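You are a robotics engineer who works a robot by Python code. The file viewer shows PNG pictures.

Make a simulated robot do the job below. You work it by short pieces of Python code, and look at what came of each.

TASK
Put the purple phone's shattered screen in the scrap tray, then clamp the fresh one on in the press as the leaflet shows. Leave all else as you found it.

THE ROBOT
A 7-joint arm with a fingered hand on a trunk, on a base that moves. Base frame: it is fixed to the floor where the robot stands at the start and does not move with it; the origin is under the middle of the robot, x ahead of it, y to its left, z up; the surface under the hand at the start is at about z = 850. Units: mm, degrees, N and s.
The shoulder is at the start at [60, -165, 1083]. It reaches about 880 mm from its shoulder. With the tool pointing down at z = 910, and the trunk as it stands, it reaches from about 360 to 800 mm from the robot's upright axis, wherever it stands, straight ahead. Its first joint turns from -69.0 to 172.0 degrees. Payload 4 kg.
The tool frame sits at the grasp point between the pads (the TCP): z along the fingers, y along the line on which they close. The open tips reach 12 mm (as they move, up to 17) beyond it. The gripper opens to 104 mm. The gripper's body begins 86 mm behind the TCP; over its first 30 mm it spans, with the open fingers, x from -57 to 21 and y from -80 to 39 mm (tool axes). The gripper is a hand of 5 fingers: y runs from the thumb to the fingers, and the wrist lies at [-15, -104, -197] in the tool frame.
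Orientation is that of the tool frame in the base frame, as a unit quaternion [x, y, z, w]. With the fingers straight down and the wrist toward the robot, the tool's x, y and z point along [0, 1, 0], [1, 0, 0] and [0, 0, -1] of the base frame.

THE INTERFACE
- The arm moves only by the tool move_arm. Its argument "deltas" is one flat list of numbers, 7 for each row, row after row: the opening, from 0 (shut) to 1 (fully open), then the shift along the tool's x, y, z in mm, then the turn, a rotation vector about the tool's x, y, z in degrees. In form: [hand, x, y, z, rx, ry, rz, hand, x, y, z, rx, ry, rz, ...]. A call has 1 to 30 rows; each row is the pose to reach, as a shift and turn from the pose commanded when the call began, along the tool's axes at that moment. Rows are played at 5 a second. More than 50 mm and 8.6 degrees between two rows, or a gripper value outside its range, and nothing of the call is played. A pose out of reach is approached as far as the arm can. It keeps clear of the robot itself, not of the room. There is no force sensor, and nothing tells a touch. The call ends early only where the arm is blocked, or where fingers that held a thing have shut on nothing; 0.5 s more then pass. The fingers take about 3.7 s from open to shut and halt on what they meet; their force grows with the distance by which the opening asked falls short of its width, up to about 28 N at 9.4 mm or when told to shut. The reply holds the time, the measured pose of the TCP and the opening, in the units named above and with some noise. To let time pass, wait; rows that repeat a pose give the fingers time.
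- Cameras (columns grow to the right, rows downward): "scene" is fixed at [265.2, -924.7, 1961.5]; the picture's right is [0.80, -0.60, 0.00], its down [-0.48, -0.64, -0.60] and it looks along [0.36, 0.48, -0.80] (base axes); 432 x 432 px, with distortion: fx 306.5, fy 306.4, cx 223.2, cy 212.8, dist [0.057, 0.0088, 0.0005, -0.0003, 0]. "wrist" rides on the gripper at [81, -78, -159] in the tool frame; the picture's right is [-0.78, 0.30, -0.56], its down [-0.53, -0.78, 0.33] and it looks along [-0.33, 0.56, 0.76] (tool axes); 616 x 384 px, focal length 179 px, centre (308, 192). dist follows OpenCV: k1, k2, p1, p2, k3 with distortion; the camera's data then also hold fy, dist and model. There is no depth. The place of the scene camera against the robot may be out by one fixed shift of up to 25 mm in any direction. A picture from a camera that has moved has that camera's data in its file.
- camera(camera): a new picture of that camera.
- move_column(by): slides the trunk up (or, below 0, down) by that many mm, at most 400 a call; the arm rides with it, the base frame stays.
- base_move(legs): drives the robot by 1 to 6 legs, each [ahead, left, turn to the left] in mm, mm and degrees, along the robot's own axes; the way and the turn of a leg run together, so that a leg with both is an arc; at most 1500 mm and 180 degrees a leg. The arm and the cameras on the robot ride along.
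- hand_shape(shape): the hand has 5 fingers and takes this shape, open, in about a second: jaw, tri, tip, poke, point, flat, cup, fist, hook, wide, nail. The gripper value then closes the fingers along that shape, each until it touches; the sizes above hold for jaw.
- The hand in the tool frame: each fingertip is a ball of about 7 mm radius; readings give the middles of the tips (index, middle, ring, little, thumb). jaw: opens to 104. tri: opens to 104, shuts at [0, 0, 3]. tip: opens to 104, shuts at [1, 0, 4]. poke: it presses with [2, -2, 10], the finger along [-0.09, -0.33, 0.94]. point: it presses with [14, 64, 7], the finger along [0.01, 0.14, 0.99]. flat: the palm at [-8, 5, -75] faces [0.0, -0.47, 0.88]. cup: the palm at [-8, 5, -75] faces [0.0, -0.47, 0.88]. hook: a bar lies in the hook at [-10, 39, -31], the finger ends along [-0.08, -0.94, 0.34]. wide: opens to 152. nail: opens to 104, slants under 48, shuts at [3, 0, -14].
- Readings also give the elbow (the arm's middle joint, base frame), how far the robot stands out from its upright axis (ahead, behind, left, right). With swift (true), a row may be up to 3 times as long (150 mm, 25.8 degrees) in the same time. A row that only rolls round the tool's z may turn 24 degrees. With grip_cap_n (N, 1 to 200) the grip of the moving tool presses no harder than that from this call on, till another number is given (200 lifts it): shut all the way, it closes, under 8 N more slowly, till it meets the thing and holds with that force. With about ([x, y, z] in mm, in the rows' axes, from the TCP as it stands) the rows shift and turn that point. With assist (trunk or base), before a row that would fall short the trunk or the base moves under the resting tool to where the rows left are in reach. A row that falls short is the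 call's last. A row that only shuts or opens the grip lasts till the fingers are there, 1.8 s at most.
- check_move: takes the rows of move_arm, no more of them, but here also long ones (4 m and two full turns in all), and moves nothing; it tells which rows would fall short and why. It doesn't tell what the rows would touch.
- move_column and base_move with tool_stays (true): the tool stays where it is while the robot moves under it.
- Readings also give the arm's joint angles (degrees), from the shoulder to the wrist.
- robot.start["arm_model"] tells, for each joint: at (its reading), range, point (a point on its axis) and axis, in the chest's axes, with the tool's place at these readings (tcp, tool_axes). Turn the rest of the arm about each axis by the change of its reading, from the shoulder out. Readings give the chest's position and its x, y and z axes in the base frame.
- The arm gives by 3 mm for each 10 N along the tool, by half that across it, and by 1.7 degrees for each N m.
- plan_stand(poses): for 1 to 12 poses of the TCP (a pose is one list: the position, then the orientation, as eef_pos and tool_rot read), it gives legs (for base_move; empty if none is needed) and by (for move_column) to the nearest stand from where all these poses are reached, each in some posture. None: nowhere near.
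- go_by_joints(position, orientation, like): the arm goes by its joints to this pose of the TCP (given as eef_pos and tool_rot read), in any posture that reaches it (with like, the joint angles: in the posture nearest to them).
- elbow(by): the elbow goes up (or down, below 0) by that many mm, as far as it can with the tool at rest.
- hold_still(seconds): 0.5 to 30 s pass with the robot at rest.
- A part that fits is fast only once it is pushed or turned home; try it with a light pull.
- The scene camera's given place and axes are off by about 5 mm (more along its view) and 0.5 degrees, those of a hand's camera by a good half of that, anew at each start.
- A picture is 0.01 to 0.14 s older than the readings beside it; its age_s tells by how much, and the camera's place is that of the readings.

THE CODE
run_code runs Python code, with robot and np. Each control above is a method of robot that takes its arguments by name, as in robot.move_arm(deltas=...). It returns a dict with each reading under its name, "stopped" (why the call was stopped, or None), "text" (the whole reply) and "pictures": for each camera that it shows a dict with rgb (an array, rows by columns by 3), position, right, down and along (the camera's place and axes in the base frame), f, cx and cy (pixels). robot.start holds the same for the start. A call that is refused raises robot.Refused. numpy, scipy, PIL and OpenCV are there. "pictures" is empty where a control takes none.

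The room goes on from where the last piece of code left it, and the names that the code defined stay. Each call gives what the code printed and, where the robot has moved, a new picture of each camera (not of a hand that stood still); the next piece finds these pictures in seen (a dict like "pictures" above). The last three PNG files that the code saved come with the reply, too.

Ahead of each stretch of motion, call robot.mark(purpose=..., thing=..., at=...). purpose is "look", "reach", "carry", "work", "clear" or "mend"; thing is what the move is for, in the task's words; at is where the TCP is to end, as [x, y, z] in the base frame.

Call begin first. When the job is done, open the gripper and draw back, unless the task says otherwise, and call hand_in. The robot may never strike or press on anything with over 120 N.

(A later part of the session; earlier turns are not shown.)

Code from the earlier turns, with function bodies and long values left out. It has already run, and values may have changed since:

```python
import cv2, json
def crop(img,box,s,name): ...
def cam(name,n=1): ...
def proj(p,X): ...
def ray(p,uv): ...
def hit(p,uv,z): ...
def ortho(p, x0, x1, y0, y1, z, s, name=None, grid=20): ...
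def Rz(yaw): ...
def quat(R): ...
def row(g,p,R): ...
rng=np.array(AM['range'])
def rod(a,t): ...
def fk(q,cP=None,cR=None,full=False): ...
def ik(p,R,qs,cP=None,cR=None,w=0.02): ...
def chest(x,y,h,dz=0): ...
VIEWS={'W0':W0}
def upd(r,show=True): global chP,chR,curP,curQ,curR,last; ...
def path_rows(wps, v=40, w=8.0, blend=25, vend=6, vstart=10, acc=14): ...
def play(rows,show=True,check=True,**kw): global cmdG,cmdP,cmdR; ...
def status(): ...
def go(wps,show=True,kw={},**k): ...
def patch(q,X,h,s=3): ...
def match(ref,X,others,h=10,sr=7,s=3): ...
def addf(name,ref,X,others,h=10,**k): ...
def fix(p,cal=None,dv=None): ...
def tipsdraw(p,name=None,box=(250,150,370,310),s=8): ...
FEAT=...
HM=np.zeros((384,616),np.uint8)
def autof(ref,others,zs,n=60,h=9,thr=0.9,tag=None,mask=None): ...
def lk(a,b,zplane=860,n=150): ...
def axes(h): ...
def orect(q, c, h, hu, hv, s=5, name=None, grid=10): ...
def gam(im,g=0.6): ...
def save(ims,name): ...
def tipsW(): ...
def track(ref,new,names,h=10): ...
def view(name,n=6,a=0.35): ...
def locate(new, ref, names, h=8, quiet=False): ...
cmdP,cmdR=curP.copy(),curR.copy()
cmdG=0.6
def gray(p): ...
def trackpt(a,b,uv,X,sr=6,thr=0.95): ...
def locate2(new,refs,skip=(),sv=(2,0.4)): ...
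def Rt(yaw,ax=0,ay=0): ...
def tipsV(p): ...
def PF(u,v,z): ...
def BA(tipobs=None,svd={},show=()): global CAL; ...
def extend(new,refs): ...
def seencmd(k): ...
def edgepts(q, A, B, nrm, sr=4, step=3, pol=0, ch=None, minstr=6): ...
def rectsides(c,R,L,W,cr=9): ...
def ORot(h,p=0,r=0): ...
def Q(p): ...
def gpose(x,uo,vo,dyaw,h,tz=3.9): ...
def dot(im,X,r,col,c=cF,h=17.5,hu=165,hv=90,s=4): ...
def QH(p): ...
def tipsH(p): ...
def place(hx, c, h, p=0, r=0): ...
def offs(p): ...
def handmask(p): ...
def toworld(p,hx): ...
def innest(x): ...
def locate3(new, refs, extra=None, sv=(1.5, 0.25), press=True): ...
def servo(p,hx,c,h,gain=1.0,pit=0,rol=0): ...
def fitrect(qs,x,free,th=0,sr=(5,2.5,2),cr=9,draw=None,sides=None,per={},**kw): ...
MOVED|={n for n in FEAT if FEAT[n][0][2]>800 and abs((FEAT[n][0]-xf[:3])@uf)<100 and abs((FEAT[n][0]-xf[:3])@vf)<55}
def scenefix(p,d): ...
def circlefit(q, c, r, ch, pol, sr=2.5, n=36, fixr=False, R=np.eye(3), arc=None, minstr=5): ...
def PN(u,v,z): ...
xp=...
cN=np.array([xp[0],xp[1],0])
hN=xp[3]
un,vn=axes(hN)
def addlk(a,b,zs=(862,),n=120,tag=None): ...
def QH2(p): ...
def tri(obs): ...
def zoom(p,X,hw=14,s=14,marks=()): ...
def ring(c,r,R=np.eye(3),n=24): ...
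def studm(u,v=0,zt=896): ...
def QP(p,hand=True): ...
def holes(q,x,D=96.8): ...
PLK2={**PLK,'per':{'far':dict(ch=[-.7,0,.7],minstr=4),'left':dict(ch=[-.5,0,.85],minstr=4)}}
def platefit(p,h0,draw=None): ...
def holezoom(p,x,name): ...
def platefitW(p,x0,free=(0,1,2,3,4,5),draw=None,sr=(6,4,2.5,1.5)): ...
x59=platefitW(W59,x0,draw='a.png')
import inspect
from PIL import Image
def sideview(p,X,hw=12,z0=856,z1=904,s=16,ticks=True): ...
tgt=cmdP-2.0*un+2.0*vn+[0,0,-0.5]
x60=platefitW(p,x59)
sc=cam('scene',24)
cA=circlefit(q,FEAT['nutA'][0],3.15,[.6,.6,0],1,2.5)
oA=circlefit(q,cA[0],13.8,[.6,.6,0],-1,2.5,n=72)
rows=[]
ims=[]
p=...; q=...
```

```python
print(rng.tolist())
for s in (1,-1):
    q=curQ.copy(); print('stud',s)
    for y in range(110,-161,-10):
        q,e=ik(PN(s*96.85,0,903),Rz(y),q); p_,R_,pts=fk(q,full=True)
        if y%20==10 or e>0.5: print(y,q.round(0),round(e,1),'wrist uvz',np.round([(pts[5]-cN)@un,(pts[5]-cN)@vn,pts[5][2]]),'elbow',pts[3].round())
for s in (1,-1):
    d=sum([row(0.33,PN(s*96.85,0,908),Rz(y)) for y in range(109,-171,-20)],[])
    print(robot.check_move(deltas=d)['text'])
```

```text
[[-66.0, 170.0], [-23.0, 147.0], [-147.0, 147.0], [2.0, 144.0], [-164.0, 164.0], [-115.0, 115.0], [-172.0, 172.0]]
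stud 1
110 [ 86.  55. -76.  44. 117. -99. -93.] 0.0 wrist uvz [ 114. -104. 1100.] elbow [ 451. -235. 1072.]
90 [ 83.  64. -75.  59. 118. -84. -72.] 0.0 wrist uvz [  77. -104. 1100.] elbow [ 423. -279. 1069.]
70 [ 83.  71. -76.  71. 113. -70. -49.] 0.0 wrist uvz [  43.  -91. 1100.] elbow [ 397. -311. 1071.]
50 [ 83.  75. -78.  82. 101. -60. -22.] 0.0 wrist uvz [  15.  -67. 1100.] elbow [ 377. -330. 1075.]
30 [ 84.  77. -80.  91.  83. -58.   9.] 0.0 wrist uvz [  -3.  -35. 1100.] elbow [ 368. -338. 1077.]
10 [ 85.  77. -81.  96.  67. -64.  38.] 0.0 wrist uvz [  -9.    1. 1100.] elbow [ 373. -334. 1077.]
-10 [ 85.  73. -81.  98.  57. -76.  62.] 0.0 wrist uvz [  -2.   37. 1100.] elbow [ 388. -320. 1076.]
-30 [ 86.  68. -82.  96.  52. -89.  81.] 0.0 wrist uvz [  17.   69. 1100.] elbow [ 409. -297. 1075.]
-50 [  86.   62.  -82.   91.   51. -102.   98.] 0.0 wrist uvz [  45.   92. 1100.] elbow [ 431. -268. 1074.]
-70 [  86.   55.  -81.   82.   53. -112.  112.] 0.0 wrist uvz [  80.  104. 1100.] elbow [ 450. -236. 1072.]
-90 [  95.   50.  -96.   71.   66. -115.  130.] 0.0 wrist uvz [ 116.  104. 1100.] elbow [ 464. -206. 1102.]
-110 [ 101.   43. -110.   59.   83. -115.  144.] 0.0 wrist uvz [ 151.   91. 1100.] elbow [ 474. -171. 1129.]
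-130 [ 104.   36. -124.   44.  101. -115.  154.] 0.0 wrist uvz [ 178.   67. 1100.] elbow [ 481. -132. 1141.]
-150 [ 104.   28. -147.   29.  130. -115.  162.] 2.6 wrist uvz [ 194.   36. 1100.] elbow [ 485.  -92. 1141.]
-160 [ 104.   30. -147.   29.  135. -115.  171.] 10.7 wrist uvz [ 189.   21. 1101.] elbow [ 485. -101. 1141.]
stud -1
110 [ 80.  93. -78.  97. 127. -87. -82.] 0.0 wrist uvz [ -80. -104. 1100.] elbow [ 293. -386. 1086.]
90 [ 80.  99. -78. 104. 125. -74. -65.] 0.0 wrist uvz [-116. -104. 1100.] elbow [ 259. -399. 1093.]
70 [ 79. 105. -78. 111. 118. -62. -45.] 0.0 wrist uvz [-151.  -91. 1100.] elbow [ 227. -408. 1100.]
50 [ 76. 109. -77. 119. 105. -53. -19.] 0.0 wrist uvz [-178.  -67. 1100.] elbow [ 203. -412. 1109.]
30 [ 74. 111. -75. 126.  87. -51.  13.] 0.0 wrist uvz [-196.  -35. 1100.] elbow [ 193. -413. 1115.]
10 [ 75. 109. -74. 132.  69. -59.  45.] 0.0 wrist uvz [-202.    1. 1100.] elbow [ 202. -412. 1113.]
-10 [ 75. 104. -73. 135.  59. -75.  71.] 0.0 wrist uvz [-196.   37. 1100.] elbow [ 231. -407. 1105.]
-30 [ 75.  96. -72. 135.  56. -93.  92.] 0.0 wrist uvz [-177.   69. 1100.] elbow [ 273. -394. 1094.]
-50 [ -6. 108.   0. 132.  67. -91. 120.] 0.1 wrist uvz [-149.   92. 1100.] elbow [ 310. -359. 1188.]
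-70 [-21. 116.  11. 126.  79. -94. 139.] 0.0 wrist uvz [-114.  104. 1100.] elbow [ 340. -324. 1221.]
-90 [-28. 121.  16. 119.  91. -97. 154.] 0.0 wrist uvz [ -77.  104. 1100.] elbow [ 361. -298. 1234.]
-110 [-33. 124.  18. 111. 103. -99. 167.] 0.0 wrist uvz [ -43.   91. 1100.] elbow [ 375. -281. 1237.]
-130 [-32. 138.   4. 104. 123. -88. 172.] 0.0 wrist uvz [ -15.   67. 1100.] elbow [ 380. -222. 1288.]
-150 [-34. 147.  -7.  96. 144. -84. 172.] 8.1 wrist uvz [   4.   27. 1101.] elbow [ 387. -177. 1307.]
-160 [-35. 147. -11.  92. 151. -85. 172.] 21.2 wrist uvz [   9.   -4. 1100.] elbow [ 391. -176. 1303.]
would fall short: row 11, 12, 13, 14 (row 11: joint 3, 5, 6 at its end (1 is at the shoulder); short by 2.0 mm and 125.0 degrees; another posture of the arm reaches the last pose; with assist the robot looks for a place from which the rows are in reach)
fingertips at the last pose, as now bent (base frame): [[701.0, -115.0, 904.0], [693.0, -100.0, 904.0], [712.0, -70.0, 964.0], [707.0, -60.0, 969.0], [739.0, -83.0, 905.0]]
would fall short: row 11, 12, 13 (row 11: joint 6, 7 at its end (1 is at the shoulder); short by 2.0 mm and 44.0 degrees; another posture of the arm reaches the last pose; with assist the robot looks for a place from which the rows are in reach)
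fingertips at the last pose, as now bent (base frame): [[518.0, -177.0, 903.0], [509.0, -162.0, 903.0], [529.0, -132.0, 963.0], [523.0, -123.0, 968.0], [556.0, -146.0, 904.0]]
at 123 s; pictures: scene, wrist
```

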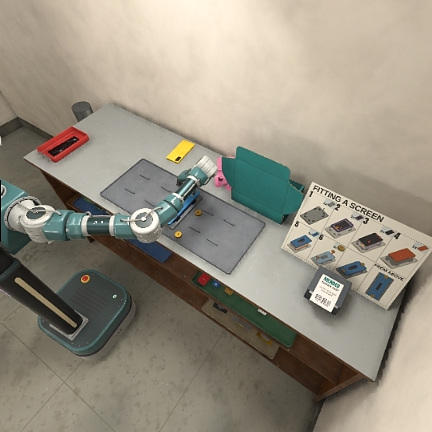

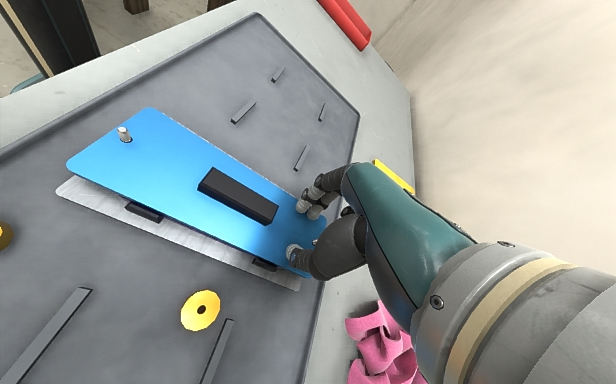

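```python
YN=hN+90
gA=XnutA+0.6*un-0.45*vn; gA[2]=868.0
robot.mark(purpose='reach',thing='first brass thumb nut',at=gA.round(1).tolist())
rows=path_rows([(PN(64,-30,909),Rz(YN),0.35),(gA+[0,0,34]+3*un,Rz(YN),0.35),(gA,Rz(YN),0.35)],v=24,blend=12,vstart=8,acc=8,vend=3)
for p_,R_,g_ in rows: print(np.round([(p_-cN)@un,(p_-cN)@vn,p_[2]],1))
play(rows)
p=view('W61',a=0.5); locate3('W61',['W36','W22','W4','W3','W2'])
print(tipsV(p)-XnutA, tipsH(p))
qh=QH(p); c=circlefit(qh,[-0.6,0.45,-1.5],3.15,[.6,.6,0],1,2.5); print(c)
save([zoom(p,XnutA,40,10,[(ring(XnutA,14),(255,0,0)),(ring(XnutA,3.1),(255,0,0))])],'a.png')
```

```text
[ 67.2  -5.  901.2]
[ 65.4 -19.3 905.6]
[ 58.2 -38.7 908. ]
[ 46.2 -56.9 905.9]
[ 34.2 -75.1 903.8]
[ 24.2 -89.8 897.9]
[ 22.1 -90.7 881.1]
[ 21.2 -90.7 870.8]
[ 21.  -90.7 868. ]
t 125.4 cmd [ 674.4 -205.4  868. ] meas [ 676.6 -205.9  866.7] err [ 2.2 -0.5 -1.3] rot err(tool) [-0.23, -0.04, 0.02] grip 36.0
  tips [[9.7, 24.6, 4.5], [-7.8, 25.2, 4.0], [-24.8, -8.2, -56.1], [-36.2, -7.2, -60.4], [-0.7, -26.5, 3.4]] 
  q [  77.1   69.9  -72.3   51.4  119.3  -99.5 -100.4] elbow [397.2, -302.7, 1063.5] ["joints allow a turn about the tool's z of: [270.0, -70.0]"]
W61 10 pts {'far': 0, 'near': 6, 'left': 0, 'right': 39} seen-cmd [0.73, -0.26, -0.9] rot [-0.11, -0.11, -0.01] sd [0.36, 0.4, 0.7, 0.06, 0.05, 0.04] med 0.2
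[[-15.7  19.7  -4.1]
 [  0.7  25.9  -3.5]
 [ 10.6 -25.3  -3. ]] [[ -9.7  24.6  -4.5]
 [  7.8  25.2  -4. ]
 [  0.7 -26.5  -3.4]]
(array([-0.6,  1.4, -1.5]), np.float64(3.041364647379361), 36, 0.013141418260167459)
at 125 s; pictures: scene, wrist, a.png
```

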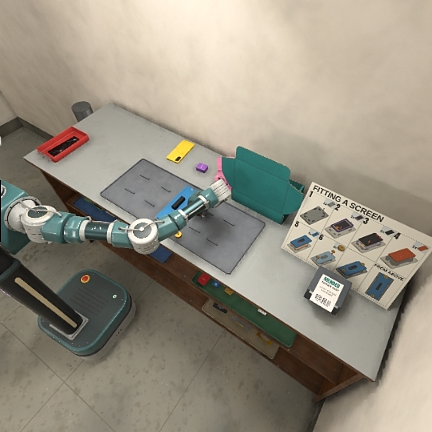

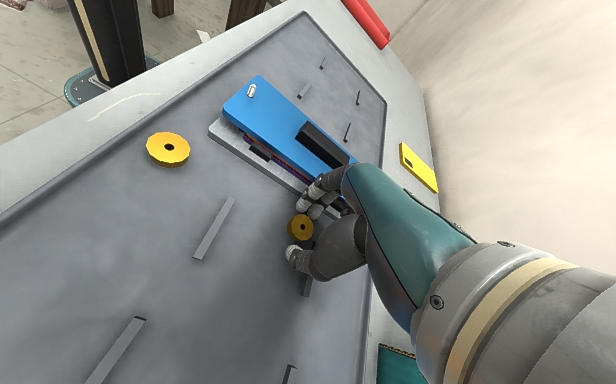

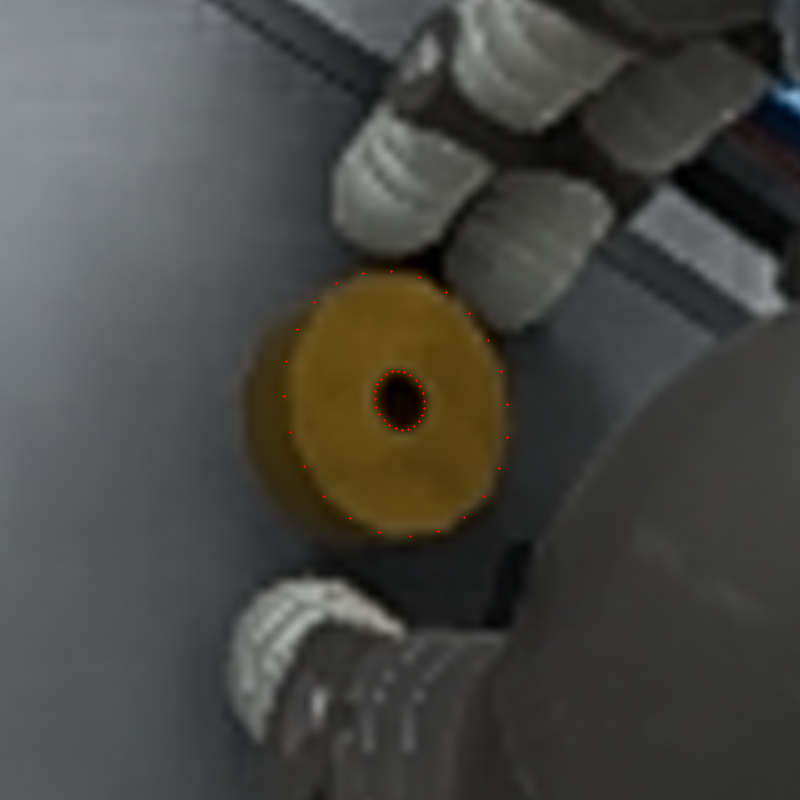

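```python
play([(cmdP,cmdR,0.12)],grip_cap_n=12)
p=view('W62',a=0.5); locate3('W62',['W36','W22','W4','W3','W2'])
print(tipsH(p)); q=Q(p); print(q['E'])
zt=XnutA[2]-q['E'][2]
qh=QH(p); c=circlefit(qh,[-0.6,0.45,zt],3.15,[.6,.6,0],1,2.5); print(c); o=circlefit(qh,c[0],13.8,[.7,.3,-1],-1,2.5,n=72); print(o)
save([zoom(p,XnutA,40,10,[(ring(XnutA,14),(255,0,0)),(ring(XnutA,3.1),(255,0,0))])],'a.png')
```

```text
t 126.5 cmd [ 674.4 -205.4  868. ] meas [ 676.8 -205.6  866.7] err [ 2.4 -0.2 -1.3] rot err(tool) [-0.21, -0.15, 0.02] grip 23.8
  tips [[8.8, 19.1, 3.9], [-8.9, 16.8, 2.8], [-25.3, -6.8, -59.6], [-35.7, -7.4, -66.0], [0.7, -16.6, 2.3]] 
  q [  77.2   69.8  -72.3   51.4  119.3  -99.4 -100.4] elbow [397.2, -302.7, 1063.5] ["joints allow a turn about the tool's z of: [270.0, -70.0]"]
W62 10 pts {'far': 0, 'near': 6, 'left': 0, 'right': 39} seen-cmd [1.08, 0.13, -1.05] rot [-0.11, -0.17, -0.02] sd [0.35, 0.38, 0.68, 0.05, 0.05, 0.04] med 0.04
[[ -8.8  19.1  -3.9]
 [  8.9  16.8  -2.8]
 [ -0.7 -16.6  -2.3]]
[ 675.5 -205.3  867. ]
(array([-0.9,  1.7, -0.3]), np.float64(2.994236947383437), 25, 0.049823482549986586)
(array([-1.1,  2.1, -0.3]), np.float64(14.080752167412864), 21, 0.17161658890562226)
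at 127 s; pictures: scene, wrist, a.png
```

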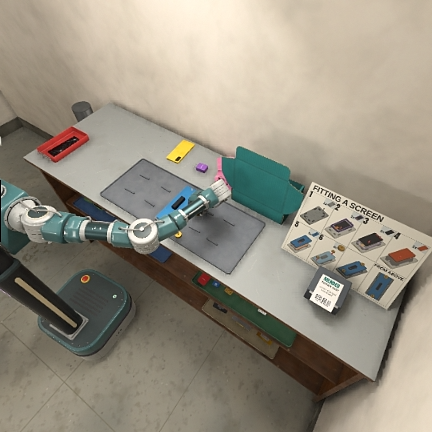

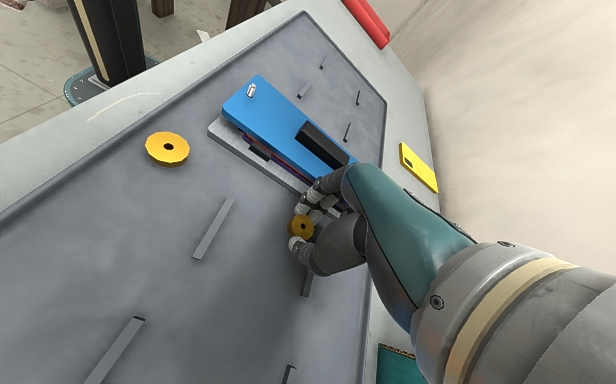

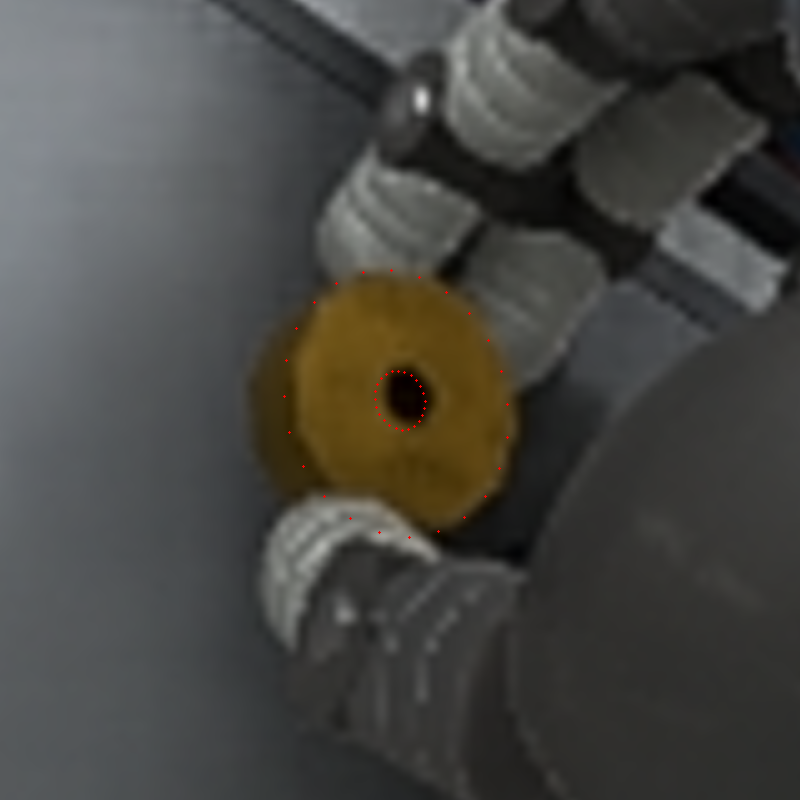

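```python
MOVED.add('nutA') if isinstance(MOVED,set) else MOVED.append('nutA')
SF=PN(96.85,0,0); SN=PN(-96.85,0,0)
tgt=SF+0.6*un-1.6*vn+[0,0,917]
robot.mark(purpose='carry',thing='first brass thumb nut',at=(tgt-[0,0,20]).round(1).tolist())
rows=path_rows([(cmdP+[0,0,50],Rz(YN),cmdG),(tgt+[0,0,3]-8*vn-6*un,Rz(YN),cmdG),(tgt,Rz(YN),cmdG)],v=22,blend=14,vstart=5,acc=6,vend=3)
for p_,R_,g_ in rows: print(np.round([(p_-cN)@un,(p_-cN)@vn,p_[2]],1))
play(rows)
p=view('W63',n=12,a=0.5); locate3('W63',['W36','W22','W4','W3','W2'])
x63=platefitW(p,x60)
print(tipsH(p)); q=Q(p); print(q['E'])
qh=QH(p); c=circlefit(qh,[-0.9,1.7,zt],3.05,[.6,.6,0],1,2.5); print(c); o=circlefit(qh,c[0],13.8,[.7,.3,-1],-1,2.5,n=72); print(o)
def hz(p,hw=26,s=12,marks=()):
    p2=dict(p); p2['eef']=np.zeros(3); p2['R']=Rz(90); p2['dv']=np.zeros(6)
    p2['rgb']=np.clip(255*(p['flt']/255)**0.75,0,255).astype(np.uint8)
    return zoom(p2,np.array([-1,1,-4.]),hw,s,marks)
save([hz(VIEWS[n],marks=[(ring(np.array([-0.9,1.7,zt]),14),(255,0,0))]) for n in ('W62','W63')],'a.png')
```

```text
[ 21.  -90.7 872.5]
[ 21.  -90.7 882.3]
[ 21.  -90.7 897.5]
[ 22.4 -89.1 914.5]
[ 32.6 -77.3 918.3]
[ 45.1 -62.9 918.7]
[ 57.6 -48.5 919. ]
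[ 70.2 -34.1 919.4]
[ 82.5 -19.9 919.7]
[ 91.1  -9.8 919.2]
[ 95.9  -3.6 917.7]
[ 97.5  -1.6 917. ]
t 129.3 cmd [718.1 -96.4 917. ] meas [718.8 -98.1 918. ] err [ 0.7 -1.7  1. ] rot err(tool) [-0.21, -0.15, 0.02] grip 23.9
  tips [[8.8, 19.1, 3.9], [-8.9, 16.8, 2.8], [-25.0, -4.3, -66.0], [-36.6, -6.9, -71.1], [0.7, -16.6, 2.3]] 
  q [  85.7   56.1  -72.3   45.6  115.7 -100.3  -90.3] elbow [448.9, -235.6, 1078.3] ["joints allow a turn about the tool's z of: [250.0, -20.0]"]
W63 6 pts {'far': 1, 'near': 4, 'left': 0, 'right': 69} seen-cmd [1.0, -0.39, 0.56] rot [-0.11, -0.13, 0.04] sd [0.21, 0.09, 0.32, 0.06, 0.06, 0.02] med 0.02
fit [625.56, -126.32, 882.43, 18.64, 0.16, -0.18, 214.58, 76.45] n/med [(5, -0.17, 0.17), (43, 0.01, 0.02), (128, 0.0, 0.0), (136, 0.0, 0.11)]
in nest frame u,v,z [0.17, -0.08, 882.43] dheading,pitch,roll [-0.14, 0.16, -0.18]
[[ -8.8  19.1  -3.9]
 [  8.9  16.8  -2.8]
 [ -0.7 -16.6  -2.3]]
[719.1 -96.8 917.6]
(array([-0.9,  1.6, -0.3]), np.float64(3.0057299267085855), 25, 0.04977505809705929)
(array([-1.2,  1.4, -0.3]), np.float64(13.432126950087383), 20, 0.22209535827996696)
at 129 s; pictures: scene, wrist, a.png
```

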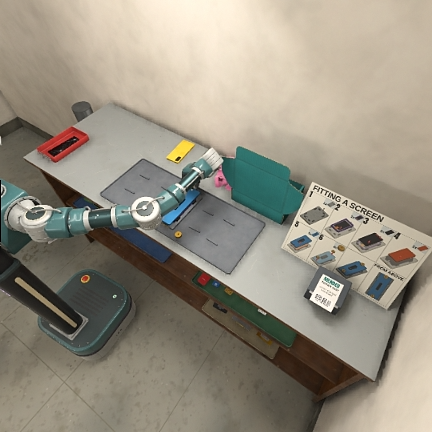

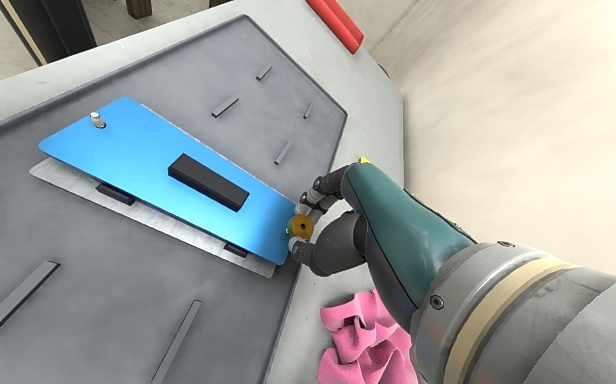

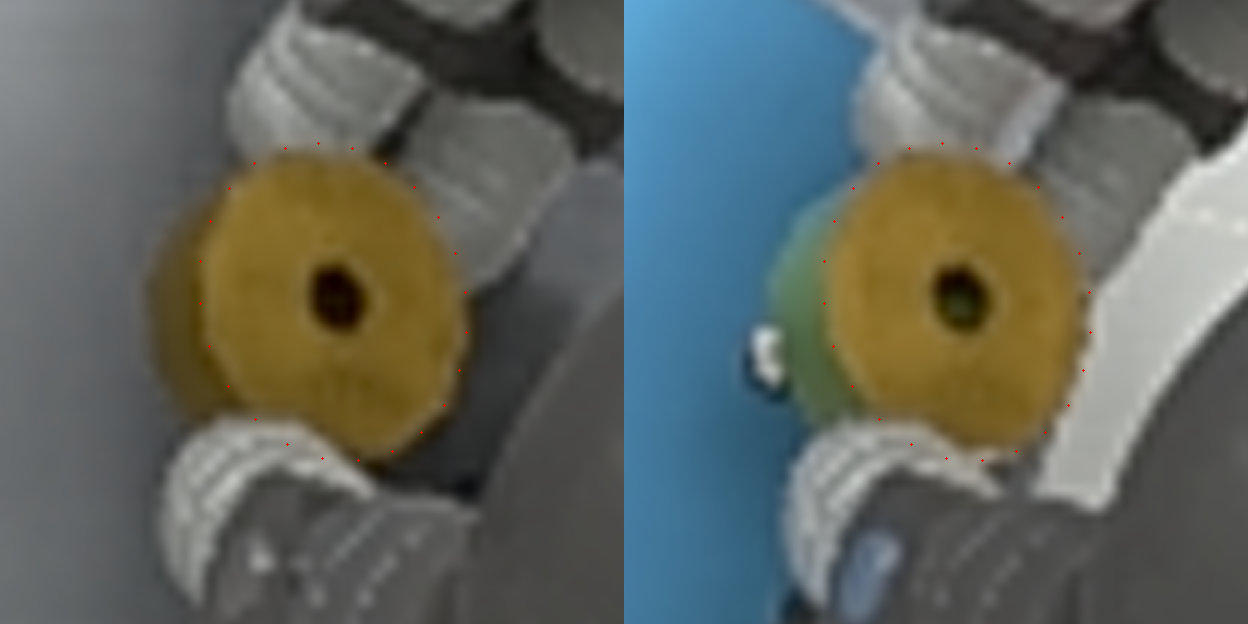

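```python
def nutedges(p,c,arcs=None):
    qh=QH(p); qh['HM']=np.zeros_like(qh['HM']); img=p['flt'].astype(np.float32)
    c=circlefit(qh,c,3.05,[.6,.6,0],1,2.5)[0]
    out={}
    for nm,dz in (('top',0),('bot',-10)):
        ts=np.arange(10,18,0.1); A=np.radians(np.arange(0,360,2.))
        W=c+[0,0,dz]+ts[:,None,None]*np.stack([np.cos(A),np.sin(A),0*A],-1)[None]
        uv=proj(qh,W).astype(np.float32); out[nm]=cv2.remap(img,uv[...,0],uv[...,1],cv2.INTER_CUBIC)
    return c,out
ims=[]
for n in ('W61','W62','W63'):
    c,o=nutedges(VIEWS[n],[-0.9,1.2,-0.3]); print(n,c.round(2).tolist())
    row_=[]
    for k in ('top','bot'):
        im=cv2.resize(np.clip(o[k]*1.8,0,255).astype(np.uint8),(720,240),interpolation=cv2.INTER_LINEAR)
        for r_ in (13,14): im[int((r_-10)*30),::6]=(255,0,0)
        row_.append(im)
    ims.append(np.hstack(row_))
Image.fromarray(np.vstack(ims)).save('a.png')
q=Q(VIEWS['W63']); Xn=q['E']+q['RR']@Rz(90).T@c; print('nut in nest frame',(Xn-cN)@un,(Xn-cN)@vn,Xn[2])
save([zoom(VIEWS['W63'],PN(s*96.85,0,885),12,25,[(ring(PN(s*96.85,0,882.3),3.5),(255,255,0)),(ring(PN(s*96.85,0,895.8),2.0),(255,0,0))]) for s in (1,-1)],'b.png')
```

```text
W61 [-1.19, 0.81, -0.3]
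W62 [-0.92, 1.67, -0.3]
W63 [-0.92, 1.57, -0.3]
nut in nest frame 97.35163441329016 -0.7171547509951702 917.2586601248703
at 129 s; pictures: a.png, b.png
```

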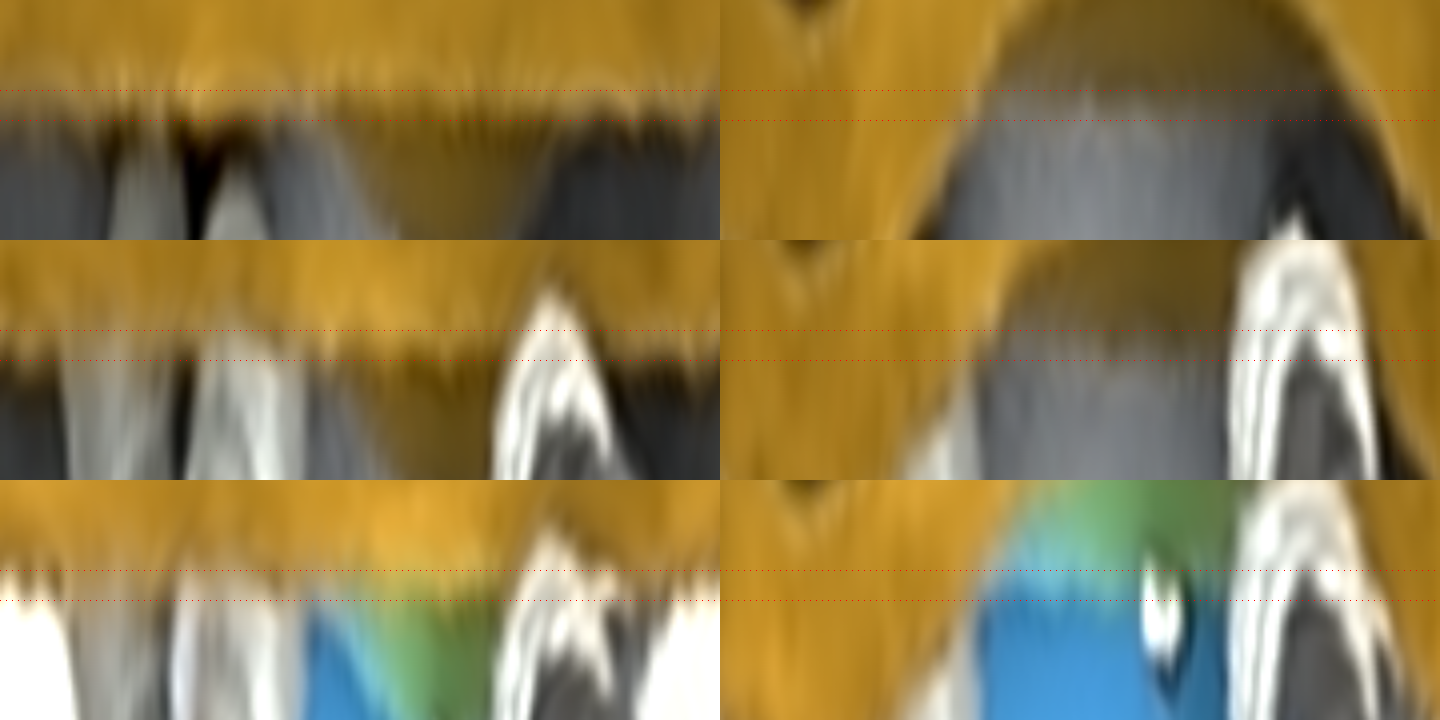

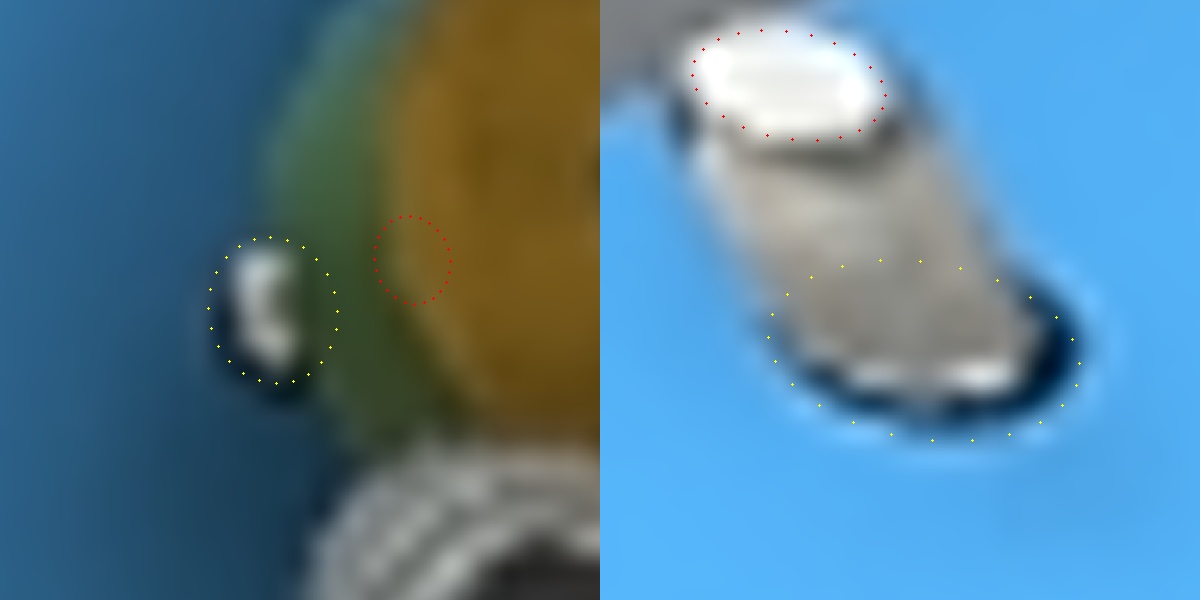

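```python
REFS=['W36','W22','W4','W3','W2']
def nutlook(name,S,a=0.5,refs=None,n=8):
    global cH
    p=view(name,n=n,a=a); locate3(name,REFS if refs is None else refs)
    qh=QH(p); qh['HM']=np.zeros_like(qh['HM']); r_=circlefit(qh,cH,3.05,[.6,.6,0],1,2.5); 
    q=Q(p); Xn=q['E']+q['RR']@Rz(90).T@r_[0]
    print('nut in hand',r_[0].round(2).tolist(),np.round(r_[1:],2),'| vs stud u,v',round((Xn-S)@un,2),round((Xn-S)@vn,2),'top z',round(Xn[2],2))
    return p,Xn
cH=np.array([-0.92,1.6,-0.3])
go([(cmdP-0.4*un+0.4*vn+[0,0,-4.5],cmdR,cmdG)],v=3,vstart=2,vend=1.5)
p,Xn=nutlook('W64',SF)
```

```text
t 130.2 cmd [717.6 -96.2 912.5] meas [717.6 -96.1 913.6] err [-0.   0.1  1.1] rot err(tool) [-0.21, -0.15, 0.02] grip 23.9
  tips [[8.8, 19.1, 3.9], [-8.9, 16.8, 2.8], [-25.0, -4.3, -66.0], [-36.6, -6.9, -71.1], [0.7, -16.6, 2.3]] 
  q [ 84.9  56.4 -72.2  46.2 115.8 -99.7 -90.3] elbow [449.2, -239.4, 1070.3] ["joints allow a turn about the tool's z of: [250.0, -20.0]"]
W64 6 pts {'far': 0, 'near': 4, 'left': 0, 'right': 69} seen-cmd [0.35, -0.13, -0.09] rot [-0.13, -0.15, 0.0] sd [0.51, 0.14, 0.78, 0.07, 0.05, 0.02] med 0.07
nut in hand [-0.92, 1.59, -0.3] [ 3.  36.   0.1] | vs stud u,v -0.43 0.15 top z 912.11
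at 130 s; pictures: scene, wrist
```

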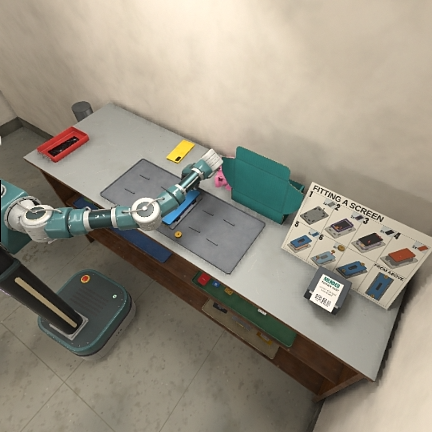

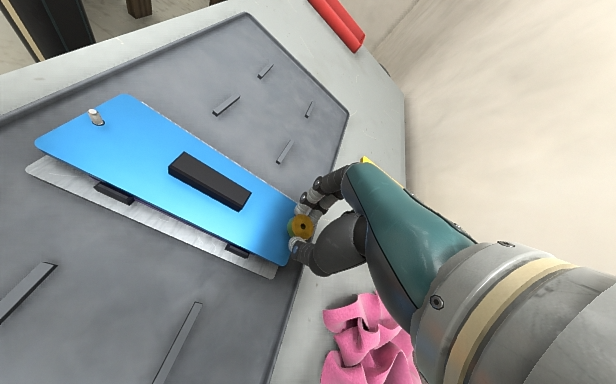

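```python
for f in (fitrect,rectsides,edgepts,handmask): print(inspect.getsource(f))
print(PLK2, xp, {k:(v[0].round(1).tolist(),list(v[1].keys())) for k,v in FEAT.items() if k not in MOVED})
x64=platefitW(VIEWS['W64'],x63,free=(0,1,2))
x63b=platefitW(VIEWS['W63'],x63,free=(0,1,2))
```

```text
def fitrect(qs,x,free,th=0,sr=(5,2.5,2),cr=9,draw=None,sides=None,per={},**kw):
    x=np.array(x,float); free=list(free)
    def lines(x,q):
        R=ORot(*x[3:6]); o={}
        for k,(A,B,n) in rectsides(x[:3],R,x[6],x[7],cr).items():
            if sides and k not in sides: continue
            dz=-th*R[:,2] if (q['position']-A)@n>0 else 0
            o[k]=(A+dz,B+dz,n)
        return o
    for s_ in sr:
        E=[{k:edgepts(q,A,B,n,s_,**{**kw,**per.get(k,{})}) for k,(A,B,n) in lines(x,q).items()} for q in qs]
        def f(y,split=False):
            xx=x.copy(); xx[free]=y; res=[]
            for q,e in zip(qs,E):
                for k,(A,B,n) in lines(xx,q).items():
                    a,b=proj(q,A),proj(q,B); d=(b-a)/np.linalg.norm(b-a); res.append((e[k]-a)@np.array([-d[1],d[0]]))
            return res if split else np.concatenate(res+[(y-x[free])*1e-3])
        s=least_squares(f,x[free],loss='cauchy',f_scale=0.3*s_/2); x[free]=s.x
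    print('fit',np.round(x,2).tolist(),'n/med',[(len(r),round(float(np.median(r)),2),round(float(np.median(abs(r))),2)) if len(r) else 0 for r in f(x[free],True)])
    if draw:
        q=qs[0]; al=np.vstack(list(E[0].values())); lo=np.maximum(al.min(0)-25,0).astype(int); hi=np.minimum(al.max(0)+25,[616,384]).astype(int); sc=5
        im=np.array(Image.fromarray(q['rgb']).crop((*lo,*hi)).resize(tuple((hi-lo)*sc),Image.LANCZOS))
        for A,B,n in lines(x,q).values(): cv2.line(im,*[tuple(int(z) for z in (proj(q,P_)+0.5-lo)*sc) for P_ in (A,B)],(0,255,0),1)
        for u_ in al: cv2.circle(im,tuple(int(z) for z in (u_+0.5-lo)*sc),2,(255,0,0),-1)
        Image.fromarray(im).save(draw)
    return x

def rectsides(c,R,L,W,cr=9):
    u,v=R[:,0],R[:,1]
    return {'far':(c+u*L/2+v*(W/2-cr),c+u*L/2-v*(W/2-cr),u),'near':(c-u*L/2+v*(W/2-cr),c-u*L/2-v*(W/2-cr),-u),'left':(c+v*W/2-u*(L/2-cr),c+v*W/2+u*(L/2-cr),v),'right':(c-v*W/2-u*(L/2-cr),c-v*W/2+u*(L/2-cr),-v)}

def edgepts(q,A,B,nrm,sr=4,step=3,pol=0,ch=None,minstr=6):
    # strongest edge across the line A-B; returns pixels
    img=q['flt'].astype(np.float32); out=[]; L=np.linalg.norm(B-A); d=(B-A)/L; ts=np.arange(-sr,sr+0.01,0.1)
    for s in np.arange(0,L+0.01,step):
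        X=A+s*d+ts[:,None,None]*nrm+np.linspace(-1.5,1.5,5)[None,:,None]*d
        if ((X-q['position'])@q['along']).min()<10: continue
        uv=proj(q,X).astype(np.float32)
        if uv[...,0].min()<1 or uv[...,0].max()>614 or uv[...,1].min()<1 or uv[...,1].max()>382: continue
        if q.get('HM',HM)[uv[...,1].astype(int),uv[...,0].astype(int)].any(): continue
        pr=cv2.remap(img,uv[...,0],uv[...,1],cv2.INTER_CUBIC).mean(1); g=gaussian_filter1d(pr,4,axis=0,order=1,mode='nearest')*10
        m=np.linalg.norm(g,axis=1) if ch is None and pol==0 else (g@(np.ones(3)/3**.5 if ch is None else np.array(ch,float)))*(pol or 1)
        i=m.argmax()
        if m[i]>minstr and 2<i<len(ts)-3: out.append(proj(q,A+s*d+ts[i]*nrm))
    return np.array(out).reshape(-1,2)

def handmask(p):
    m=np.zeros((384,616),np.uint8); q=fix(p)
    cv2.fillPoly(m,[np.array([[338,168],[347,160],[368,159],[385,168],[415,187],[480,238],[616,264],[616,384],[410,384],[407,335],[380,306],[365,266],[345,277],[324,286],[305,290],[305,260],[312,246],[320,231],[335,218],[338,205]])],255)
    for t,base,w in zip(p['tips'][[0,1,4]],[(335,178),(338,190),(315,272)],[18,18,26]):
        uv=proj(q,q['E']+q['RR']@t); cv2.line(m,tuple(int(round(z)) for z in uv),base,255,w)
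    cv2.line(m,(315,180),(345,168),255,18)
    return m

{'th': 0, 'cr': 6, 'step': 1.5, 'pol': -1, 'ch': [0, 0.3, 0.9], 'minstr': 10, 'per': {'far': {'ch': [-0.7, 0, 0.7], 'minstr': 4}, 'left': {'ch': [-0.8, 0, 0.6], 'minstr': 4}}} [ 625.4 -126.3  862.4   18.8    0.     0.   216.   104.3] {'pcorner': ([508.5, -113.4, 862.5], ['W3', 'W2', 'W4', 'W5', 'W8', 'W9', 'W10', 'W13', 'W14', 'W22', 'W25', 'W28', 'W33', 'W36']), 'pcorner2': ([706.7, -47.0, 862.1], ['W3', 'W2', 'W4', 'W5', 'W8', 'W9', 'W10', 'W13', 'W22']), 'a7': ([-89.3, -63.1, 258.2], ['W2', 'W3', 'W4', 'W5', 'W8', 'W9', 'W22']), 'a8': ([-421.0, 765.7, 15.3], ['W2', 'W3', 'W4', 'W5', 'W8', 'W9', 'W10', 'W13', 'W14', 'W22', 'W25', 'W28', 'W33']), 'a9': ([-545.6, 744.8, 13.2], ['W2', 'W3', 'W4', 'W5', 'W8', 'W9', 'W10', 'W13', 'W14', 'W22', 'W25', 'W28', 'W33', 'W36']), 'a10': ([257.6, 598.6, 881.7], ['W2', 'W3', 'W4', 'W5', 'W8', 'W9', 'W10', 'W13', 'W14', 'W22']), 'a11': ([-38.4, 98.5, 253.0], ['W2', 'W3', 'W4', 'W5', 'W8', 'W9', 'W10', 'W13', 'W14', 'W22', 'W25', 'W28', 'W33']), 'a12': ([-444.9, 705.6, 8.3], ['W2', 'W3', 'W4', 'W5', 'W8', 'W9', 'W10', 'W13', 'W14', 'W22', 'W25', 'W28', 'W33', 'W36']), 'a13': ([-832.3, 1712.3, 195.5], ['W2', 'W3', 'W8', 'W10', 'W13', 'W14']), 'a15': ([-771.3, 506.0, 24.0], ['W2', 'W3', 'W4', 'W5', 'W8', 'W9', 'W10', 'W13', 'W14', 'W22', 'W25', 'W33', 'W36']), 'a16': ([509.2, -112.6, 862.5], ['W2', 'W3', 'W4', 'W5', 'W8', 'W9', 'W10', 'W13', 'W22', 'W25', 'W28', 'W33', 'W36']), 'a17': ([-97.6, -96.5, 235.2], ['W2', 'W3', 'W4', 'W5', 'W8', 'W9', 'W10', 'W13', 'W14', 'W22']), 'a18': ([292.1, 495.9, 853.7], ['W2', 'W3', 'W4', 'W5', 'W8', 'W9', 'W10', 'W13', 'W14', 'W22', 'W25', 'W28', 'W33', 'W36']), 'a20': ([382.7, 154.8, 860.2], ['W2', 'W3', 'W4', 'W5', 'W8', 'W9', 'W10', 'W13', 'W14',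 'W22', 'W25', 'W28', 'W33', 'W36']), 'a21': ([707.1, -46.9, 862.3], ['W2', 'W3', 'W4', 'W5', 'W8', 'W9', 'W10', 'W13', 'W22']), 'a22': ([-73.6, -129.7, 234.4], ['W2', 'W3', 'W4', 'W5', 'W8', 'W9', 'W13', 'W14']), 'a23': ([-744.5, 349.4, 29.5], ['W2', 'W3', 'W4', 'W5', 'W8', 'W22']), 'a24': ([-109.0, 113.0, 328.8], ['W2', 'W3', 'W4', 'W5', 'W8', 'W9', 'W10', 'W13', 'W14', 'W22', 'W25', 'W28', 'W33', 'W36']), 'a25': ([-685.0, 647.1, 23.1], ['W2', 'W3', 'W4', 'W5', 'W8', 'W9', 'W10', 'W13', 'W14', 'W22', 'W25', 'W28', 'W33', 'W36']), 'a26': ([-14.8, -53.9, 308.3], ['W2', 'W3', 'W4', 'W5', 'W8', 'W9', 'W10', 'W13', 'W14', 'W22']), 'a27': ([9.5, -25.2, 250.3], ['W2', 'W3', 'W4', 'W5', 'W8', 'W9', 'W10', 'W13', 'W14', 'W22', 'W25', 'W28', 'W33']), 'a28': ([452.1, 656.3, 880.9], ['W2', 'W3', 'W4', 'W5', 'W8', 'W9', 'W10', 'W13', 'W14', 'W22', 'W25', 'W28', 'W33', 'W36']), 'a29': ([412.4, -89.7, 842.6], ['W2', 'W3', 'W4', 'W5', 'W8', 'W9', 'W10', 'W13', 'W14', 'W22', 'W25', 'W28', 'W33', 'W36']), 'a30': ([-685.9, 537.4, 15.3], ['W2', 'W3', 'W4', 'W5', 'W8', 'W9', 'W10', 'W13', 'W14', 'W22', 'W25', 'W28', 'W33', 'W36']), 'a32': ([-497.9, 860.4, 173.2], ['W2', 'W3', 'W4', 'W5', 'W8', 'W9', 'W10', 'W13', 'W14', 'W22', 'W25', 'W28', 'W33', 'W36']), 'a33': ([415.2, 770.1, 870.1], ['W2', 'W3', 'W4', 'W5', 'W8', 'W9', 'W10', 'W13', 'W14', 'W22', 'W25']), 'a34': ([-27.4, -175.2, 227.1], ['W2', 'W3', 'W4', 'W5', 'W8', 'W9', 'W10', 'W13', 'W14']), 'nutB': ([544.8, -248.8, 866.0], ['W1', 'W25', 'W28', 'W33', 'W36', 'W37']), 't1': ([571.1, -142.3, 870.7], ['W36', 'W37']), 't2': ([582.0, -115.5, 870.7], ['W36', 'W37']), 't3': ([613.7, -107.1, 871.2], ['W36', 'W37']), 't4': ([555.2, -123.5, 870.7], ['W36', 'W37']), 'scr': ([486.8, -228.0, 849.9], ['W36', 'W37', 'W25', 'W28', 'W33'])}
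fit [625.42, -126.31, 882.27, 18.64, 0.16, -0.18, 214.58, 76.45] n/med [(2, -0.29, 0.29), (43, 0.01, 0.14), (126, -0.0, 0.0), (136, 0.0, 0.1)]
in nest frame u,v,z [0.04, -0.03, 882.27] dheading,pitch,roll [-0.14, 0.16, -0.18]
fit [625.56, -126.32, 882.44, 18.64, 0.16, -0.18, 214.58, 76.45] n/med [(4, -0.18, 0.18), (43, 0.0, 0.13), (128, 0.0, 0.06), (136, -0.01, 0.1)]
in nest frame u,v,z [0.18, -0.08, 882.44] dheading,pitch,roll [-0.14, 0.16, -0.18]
at 130 s; pictures: none, as the robot has not moved
```

```python
go([(cmdP+0.3*un-0.1*vn+[0,0,-5.0],cmdR,cmdG)],v=2.5,vstart=2,vend=1.5)
p,Xn=nutlook('W65',SF,a=0.7)
x65=platefitW(p,x63,free=(0,1,2))
save([hz(VIEWS[n],marks=[(ring(cH,14),(255,0,0))]) for n in ('W64','W65')],'a.png')
```

```text
t 131.1 cmd [718.  -96.2 907.5] meas [719.2 -95.7 907.6] err [1.2 0.5 0.1] rot err(tool) [-0.21, -0.15, 0.02] grip 23.9
  tips [[8.8, 19.1, 3.9], [-8.9, 16.8, 2.8], [-25.0, -4.3, -66.0], [-36.6, -6.9, -71.1], [0.7, -16.6, 2.3]] 
  q [ 84.3  56.3 -72.1  46.1 115.8 -99.3 -90.7] elbow [450.4, -236.8, 1070.6] ["joints allow a turn about the tool's z of: [250.0, -20.0]"]
W65 5 pts {'far': 0, 'near': 4, 'left': 0, 'right': 69} seen-cmd [0.68, -0.13, -0.12] rot [-0.11, -0.15, 0.04] sd [0.54, 0.14, 0.83, 0.08, 0.06, 0.02] med 0.05
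nut in hand [-0.95, 1.59, -0.3] [ 3.  36.   0.1] | vs stud u,v 0.16 -0.05 top z 907.08
fit [625.4, -126.28, 882.31, 18.64, 0.16, -0.18, 214.58, 76.45] n/med [(1, -0.48, 0.48), (43, 0.0, 0.14), (126, 0.0, 0.07), (136, -0.0, 0.0)]
in nest frame u,v,z [0.04, 0.01, 882.31] dheading,pitch,roll [-0.14, 0.16, -0.18]
at 131 s; pictures: scene, wrist, a.png
```

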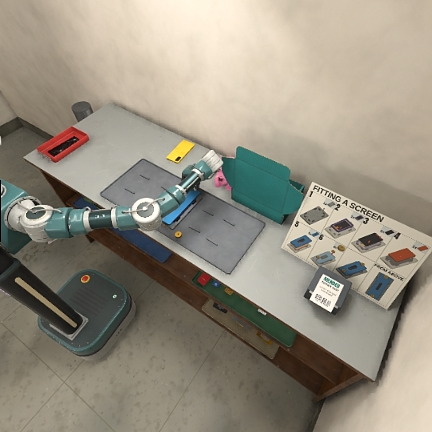

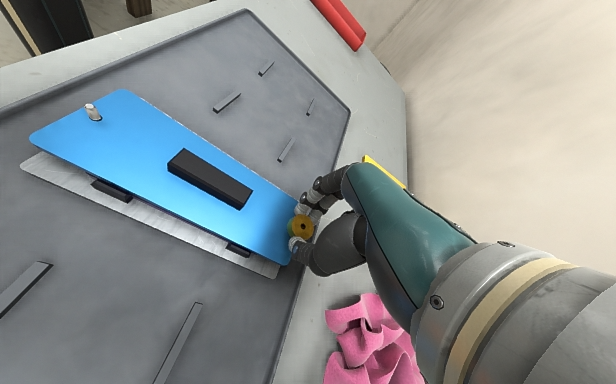

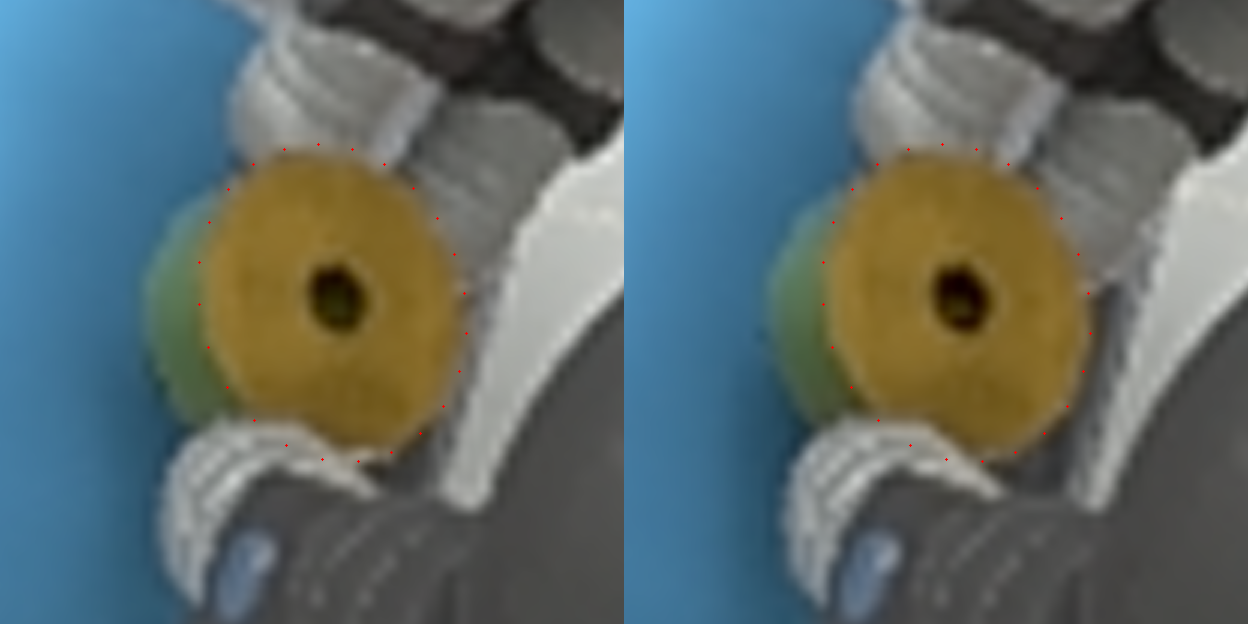

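```python
def nutrel(name,S,a=0.7,refs=None):
    p,Xn=nutlook(name,S,a=a,refs=refs); x=fitrect([Q(p)],x63,[0,1,2],sr=(4,2.5,1.5),**PLK2)
    d=x[:3]-x65[:3]; Xn=Xn-d; E=Q(p)['E']-d
    print('  rel. plate: nut u,v',round((Xn-S)@un,2),round((Xn-S)@vn,2),'top',round(Xn[2],2),' TCP-cmd',(E-cmdP).round(2).tolist())
    return p,Xn,E-cmdP
k=66
for i in range(3):
    go([(cmdP+[0,0,-3.0],cmdR,cmdG)],v=2.5,vstart=2,vend=1.5)
    p,Xn,e=nutrel('W%d'%k,SF); k+=1
    if e[2]>0.5: break
save([hz(VIEWS[n],marks=[(ring(cH,14),(255,0,0))]) for n in ('W65','W%d'%(k-1))],'a.png')
```

```text
t 131.8 cmd [718.  -96.2 904.5] meas [719.3 -95.9 904.9] err [1.3 0.3 0.4] rot err(tool) [-0.23, -0.04, 0.02] grip 23.9
  tips [[8.8, 19.1, 3.9], [-8.9, 16.8, 2.8], [-25.0, -4.3, -66.0], [-36.6, -6.9, -71.1], [0.7, -16.6, 2.3]] 
  q [ 84.   56.2 -72.   45.8 115.7 -99.1 -91. ] elbow [448.8, -240.3, 1069.5] ["joints allow a turn about the tool's z of: [250.0, -20.0]"]
W66 5 pts {'far': 0, 'near': 4, 'left': 0, 'right': 68} seen-cmd [1.24, -0.16, -0.12] rot [-0.14, -0.11, 0.06] sd [0.54, 0.15, 0.79, 0.08, 0.07, 0.02] med 0.05
nut in hand [-0.9, 1.79, -0.3] [ 2.9 36.   0.1] | vs stud u,v 0.72 -0.06 top z 904.08
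fit [625.31, -126.27, 882.29, 18.64, 0.16, -0.18, 214.58, 76.45] n/med [0, (43, 0.01, 0.15), (126, -0.01, 0.07), (136, -0.01, 0.01)]
  rel. plate: nut u,v 0.8 -0.09 top 904.1  TCP-cmd [1.33, -0.16, -0.1]
t 132.5 cmd [718.  -96.2 901.5] meas [719.3 -95.4 902. ] err [1.3 0.8 0.5] rot err(tool) [-0.21, -0.15, 0.02] grip 23.8
  tips [[8.8, 19.1, 3.9], [-8.9, 16.8, 2.8], [-25.0, -4.3, -66.0], [-36.6, -6.9, -71.1], [0.7, -16.6, 2.3]] 
  q [ 83.7  56.2 -72.   45.9 115.7 -98.8 -91.1] elbow [446.6, -237.9, 1071.0] ["joints allow a turn about the tool's z of: [250.0, -20.0]"]
W67 4 pts {'far': 0, 'near': 4, 'left': 0, 'right': 69} seen-cmd [1.14, 0.12, 0.73] rot [-0.1, -0.18, 0.05] sd [0.71, 0.17, 1.0, 0.09, 0.07, 0.02] med 0.03
nut in hand [-1.05, 1.36, -0.3] [ 3.  36.   0.1] | vs stud u,v 0.57 -0.19 top z 901.93
fit [625.61, -126.23, 882.7, 18.64, 0.16, -0.18, 214.58, 76.45] n/med [(1, -0.62, 0.62), (43, 0.0, 0.14), (125, -0.01, 0.08), (136, 0.01, 0.1)]
  rel. plate: nut u,v 0.35 -0.18 top 901.54  TCP-cmd [0.93, 0.07, 0.34]
t 133.3 cmd [718.  -96.2 898.5] meas [718.2 -95.6 900.4] err [0.2 0.6 1.9] rot err(tool) [-0.32, -0.17, 0.02] grip 23.7
  tips [[9.1, 18.5, 2.6], [-8.9, 16.8, 2.8], [-25.0, -4.3, -66.0], [-36.6, -6.9, -71.1], [0.6, -18.0, 1.7]] 
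  q [ 83.4  56.3 -71.8  46.  115.8 -98.6 -91.2] elbow [448.4, -237.1, 1069.7] ["joints allow a turn about the tool's z of: [250.0, -20.0]"]
W68 4 pts {'far': 0, 'near': 4, 'left': 0, 'right': 69} seen-cmd [0.24, 0.23, 2.13] rot [-0.18, -0.36, 0.08] sd [0.73, 0.17, 1.04, 0.09, 0.07, 0.02] med 0.08
nut in hand [-0.49, 1.4, -0.3] [ 3.  36.   0.1] | vs stud u,v 0.32 0.24 top z 900.33
fit [625.1, -126.32, 881.95, 18.64, 0.16, -0.18, 214.58, 76.45] n/med [(3, -0.73, 0.73), (43, -0.0, 0.14), (125, 0.0, 0.08), (136, -0.01, 0.01)]
  rel. plate: nut u,v 0.61 0.19 top 900.68  TCP-cmd [0.54, 0.27, 2.48]
at 133 s; pictures: scene, wrist, a.png
```

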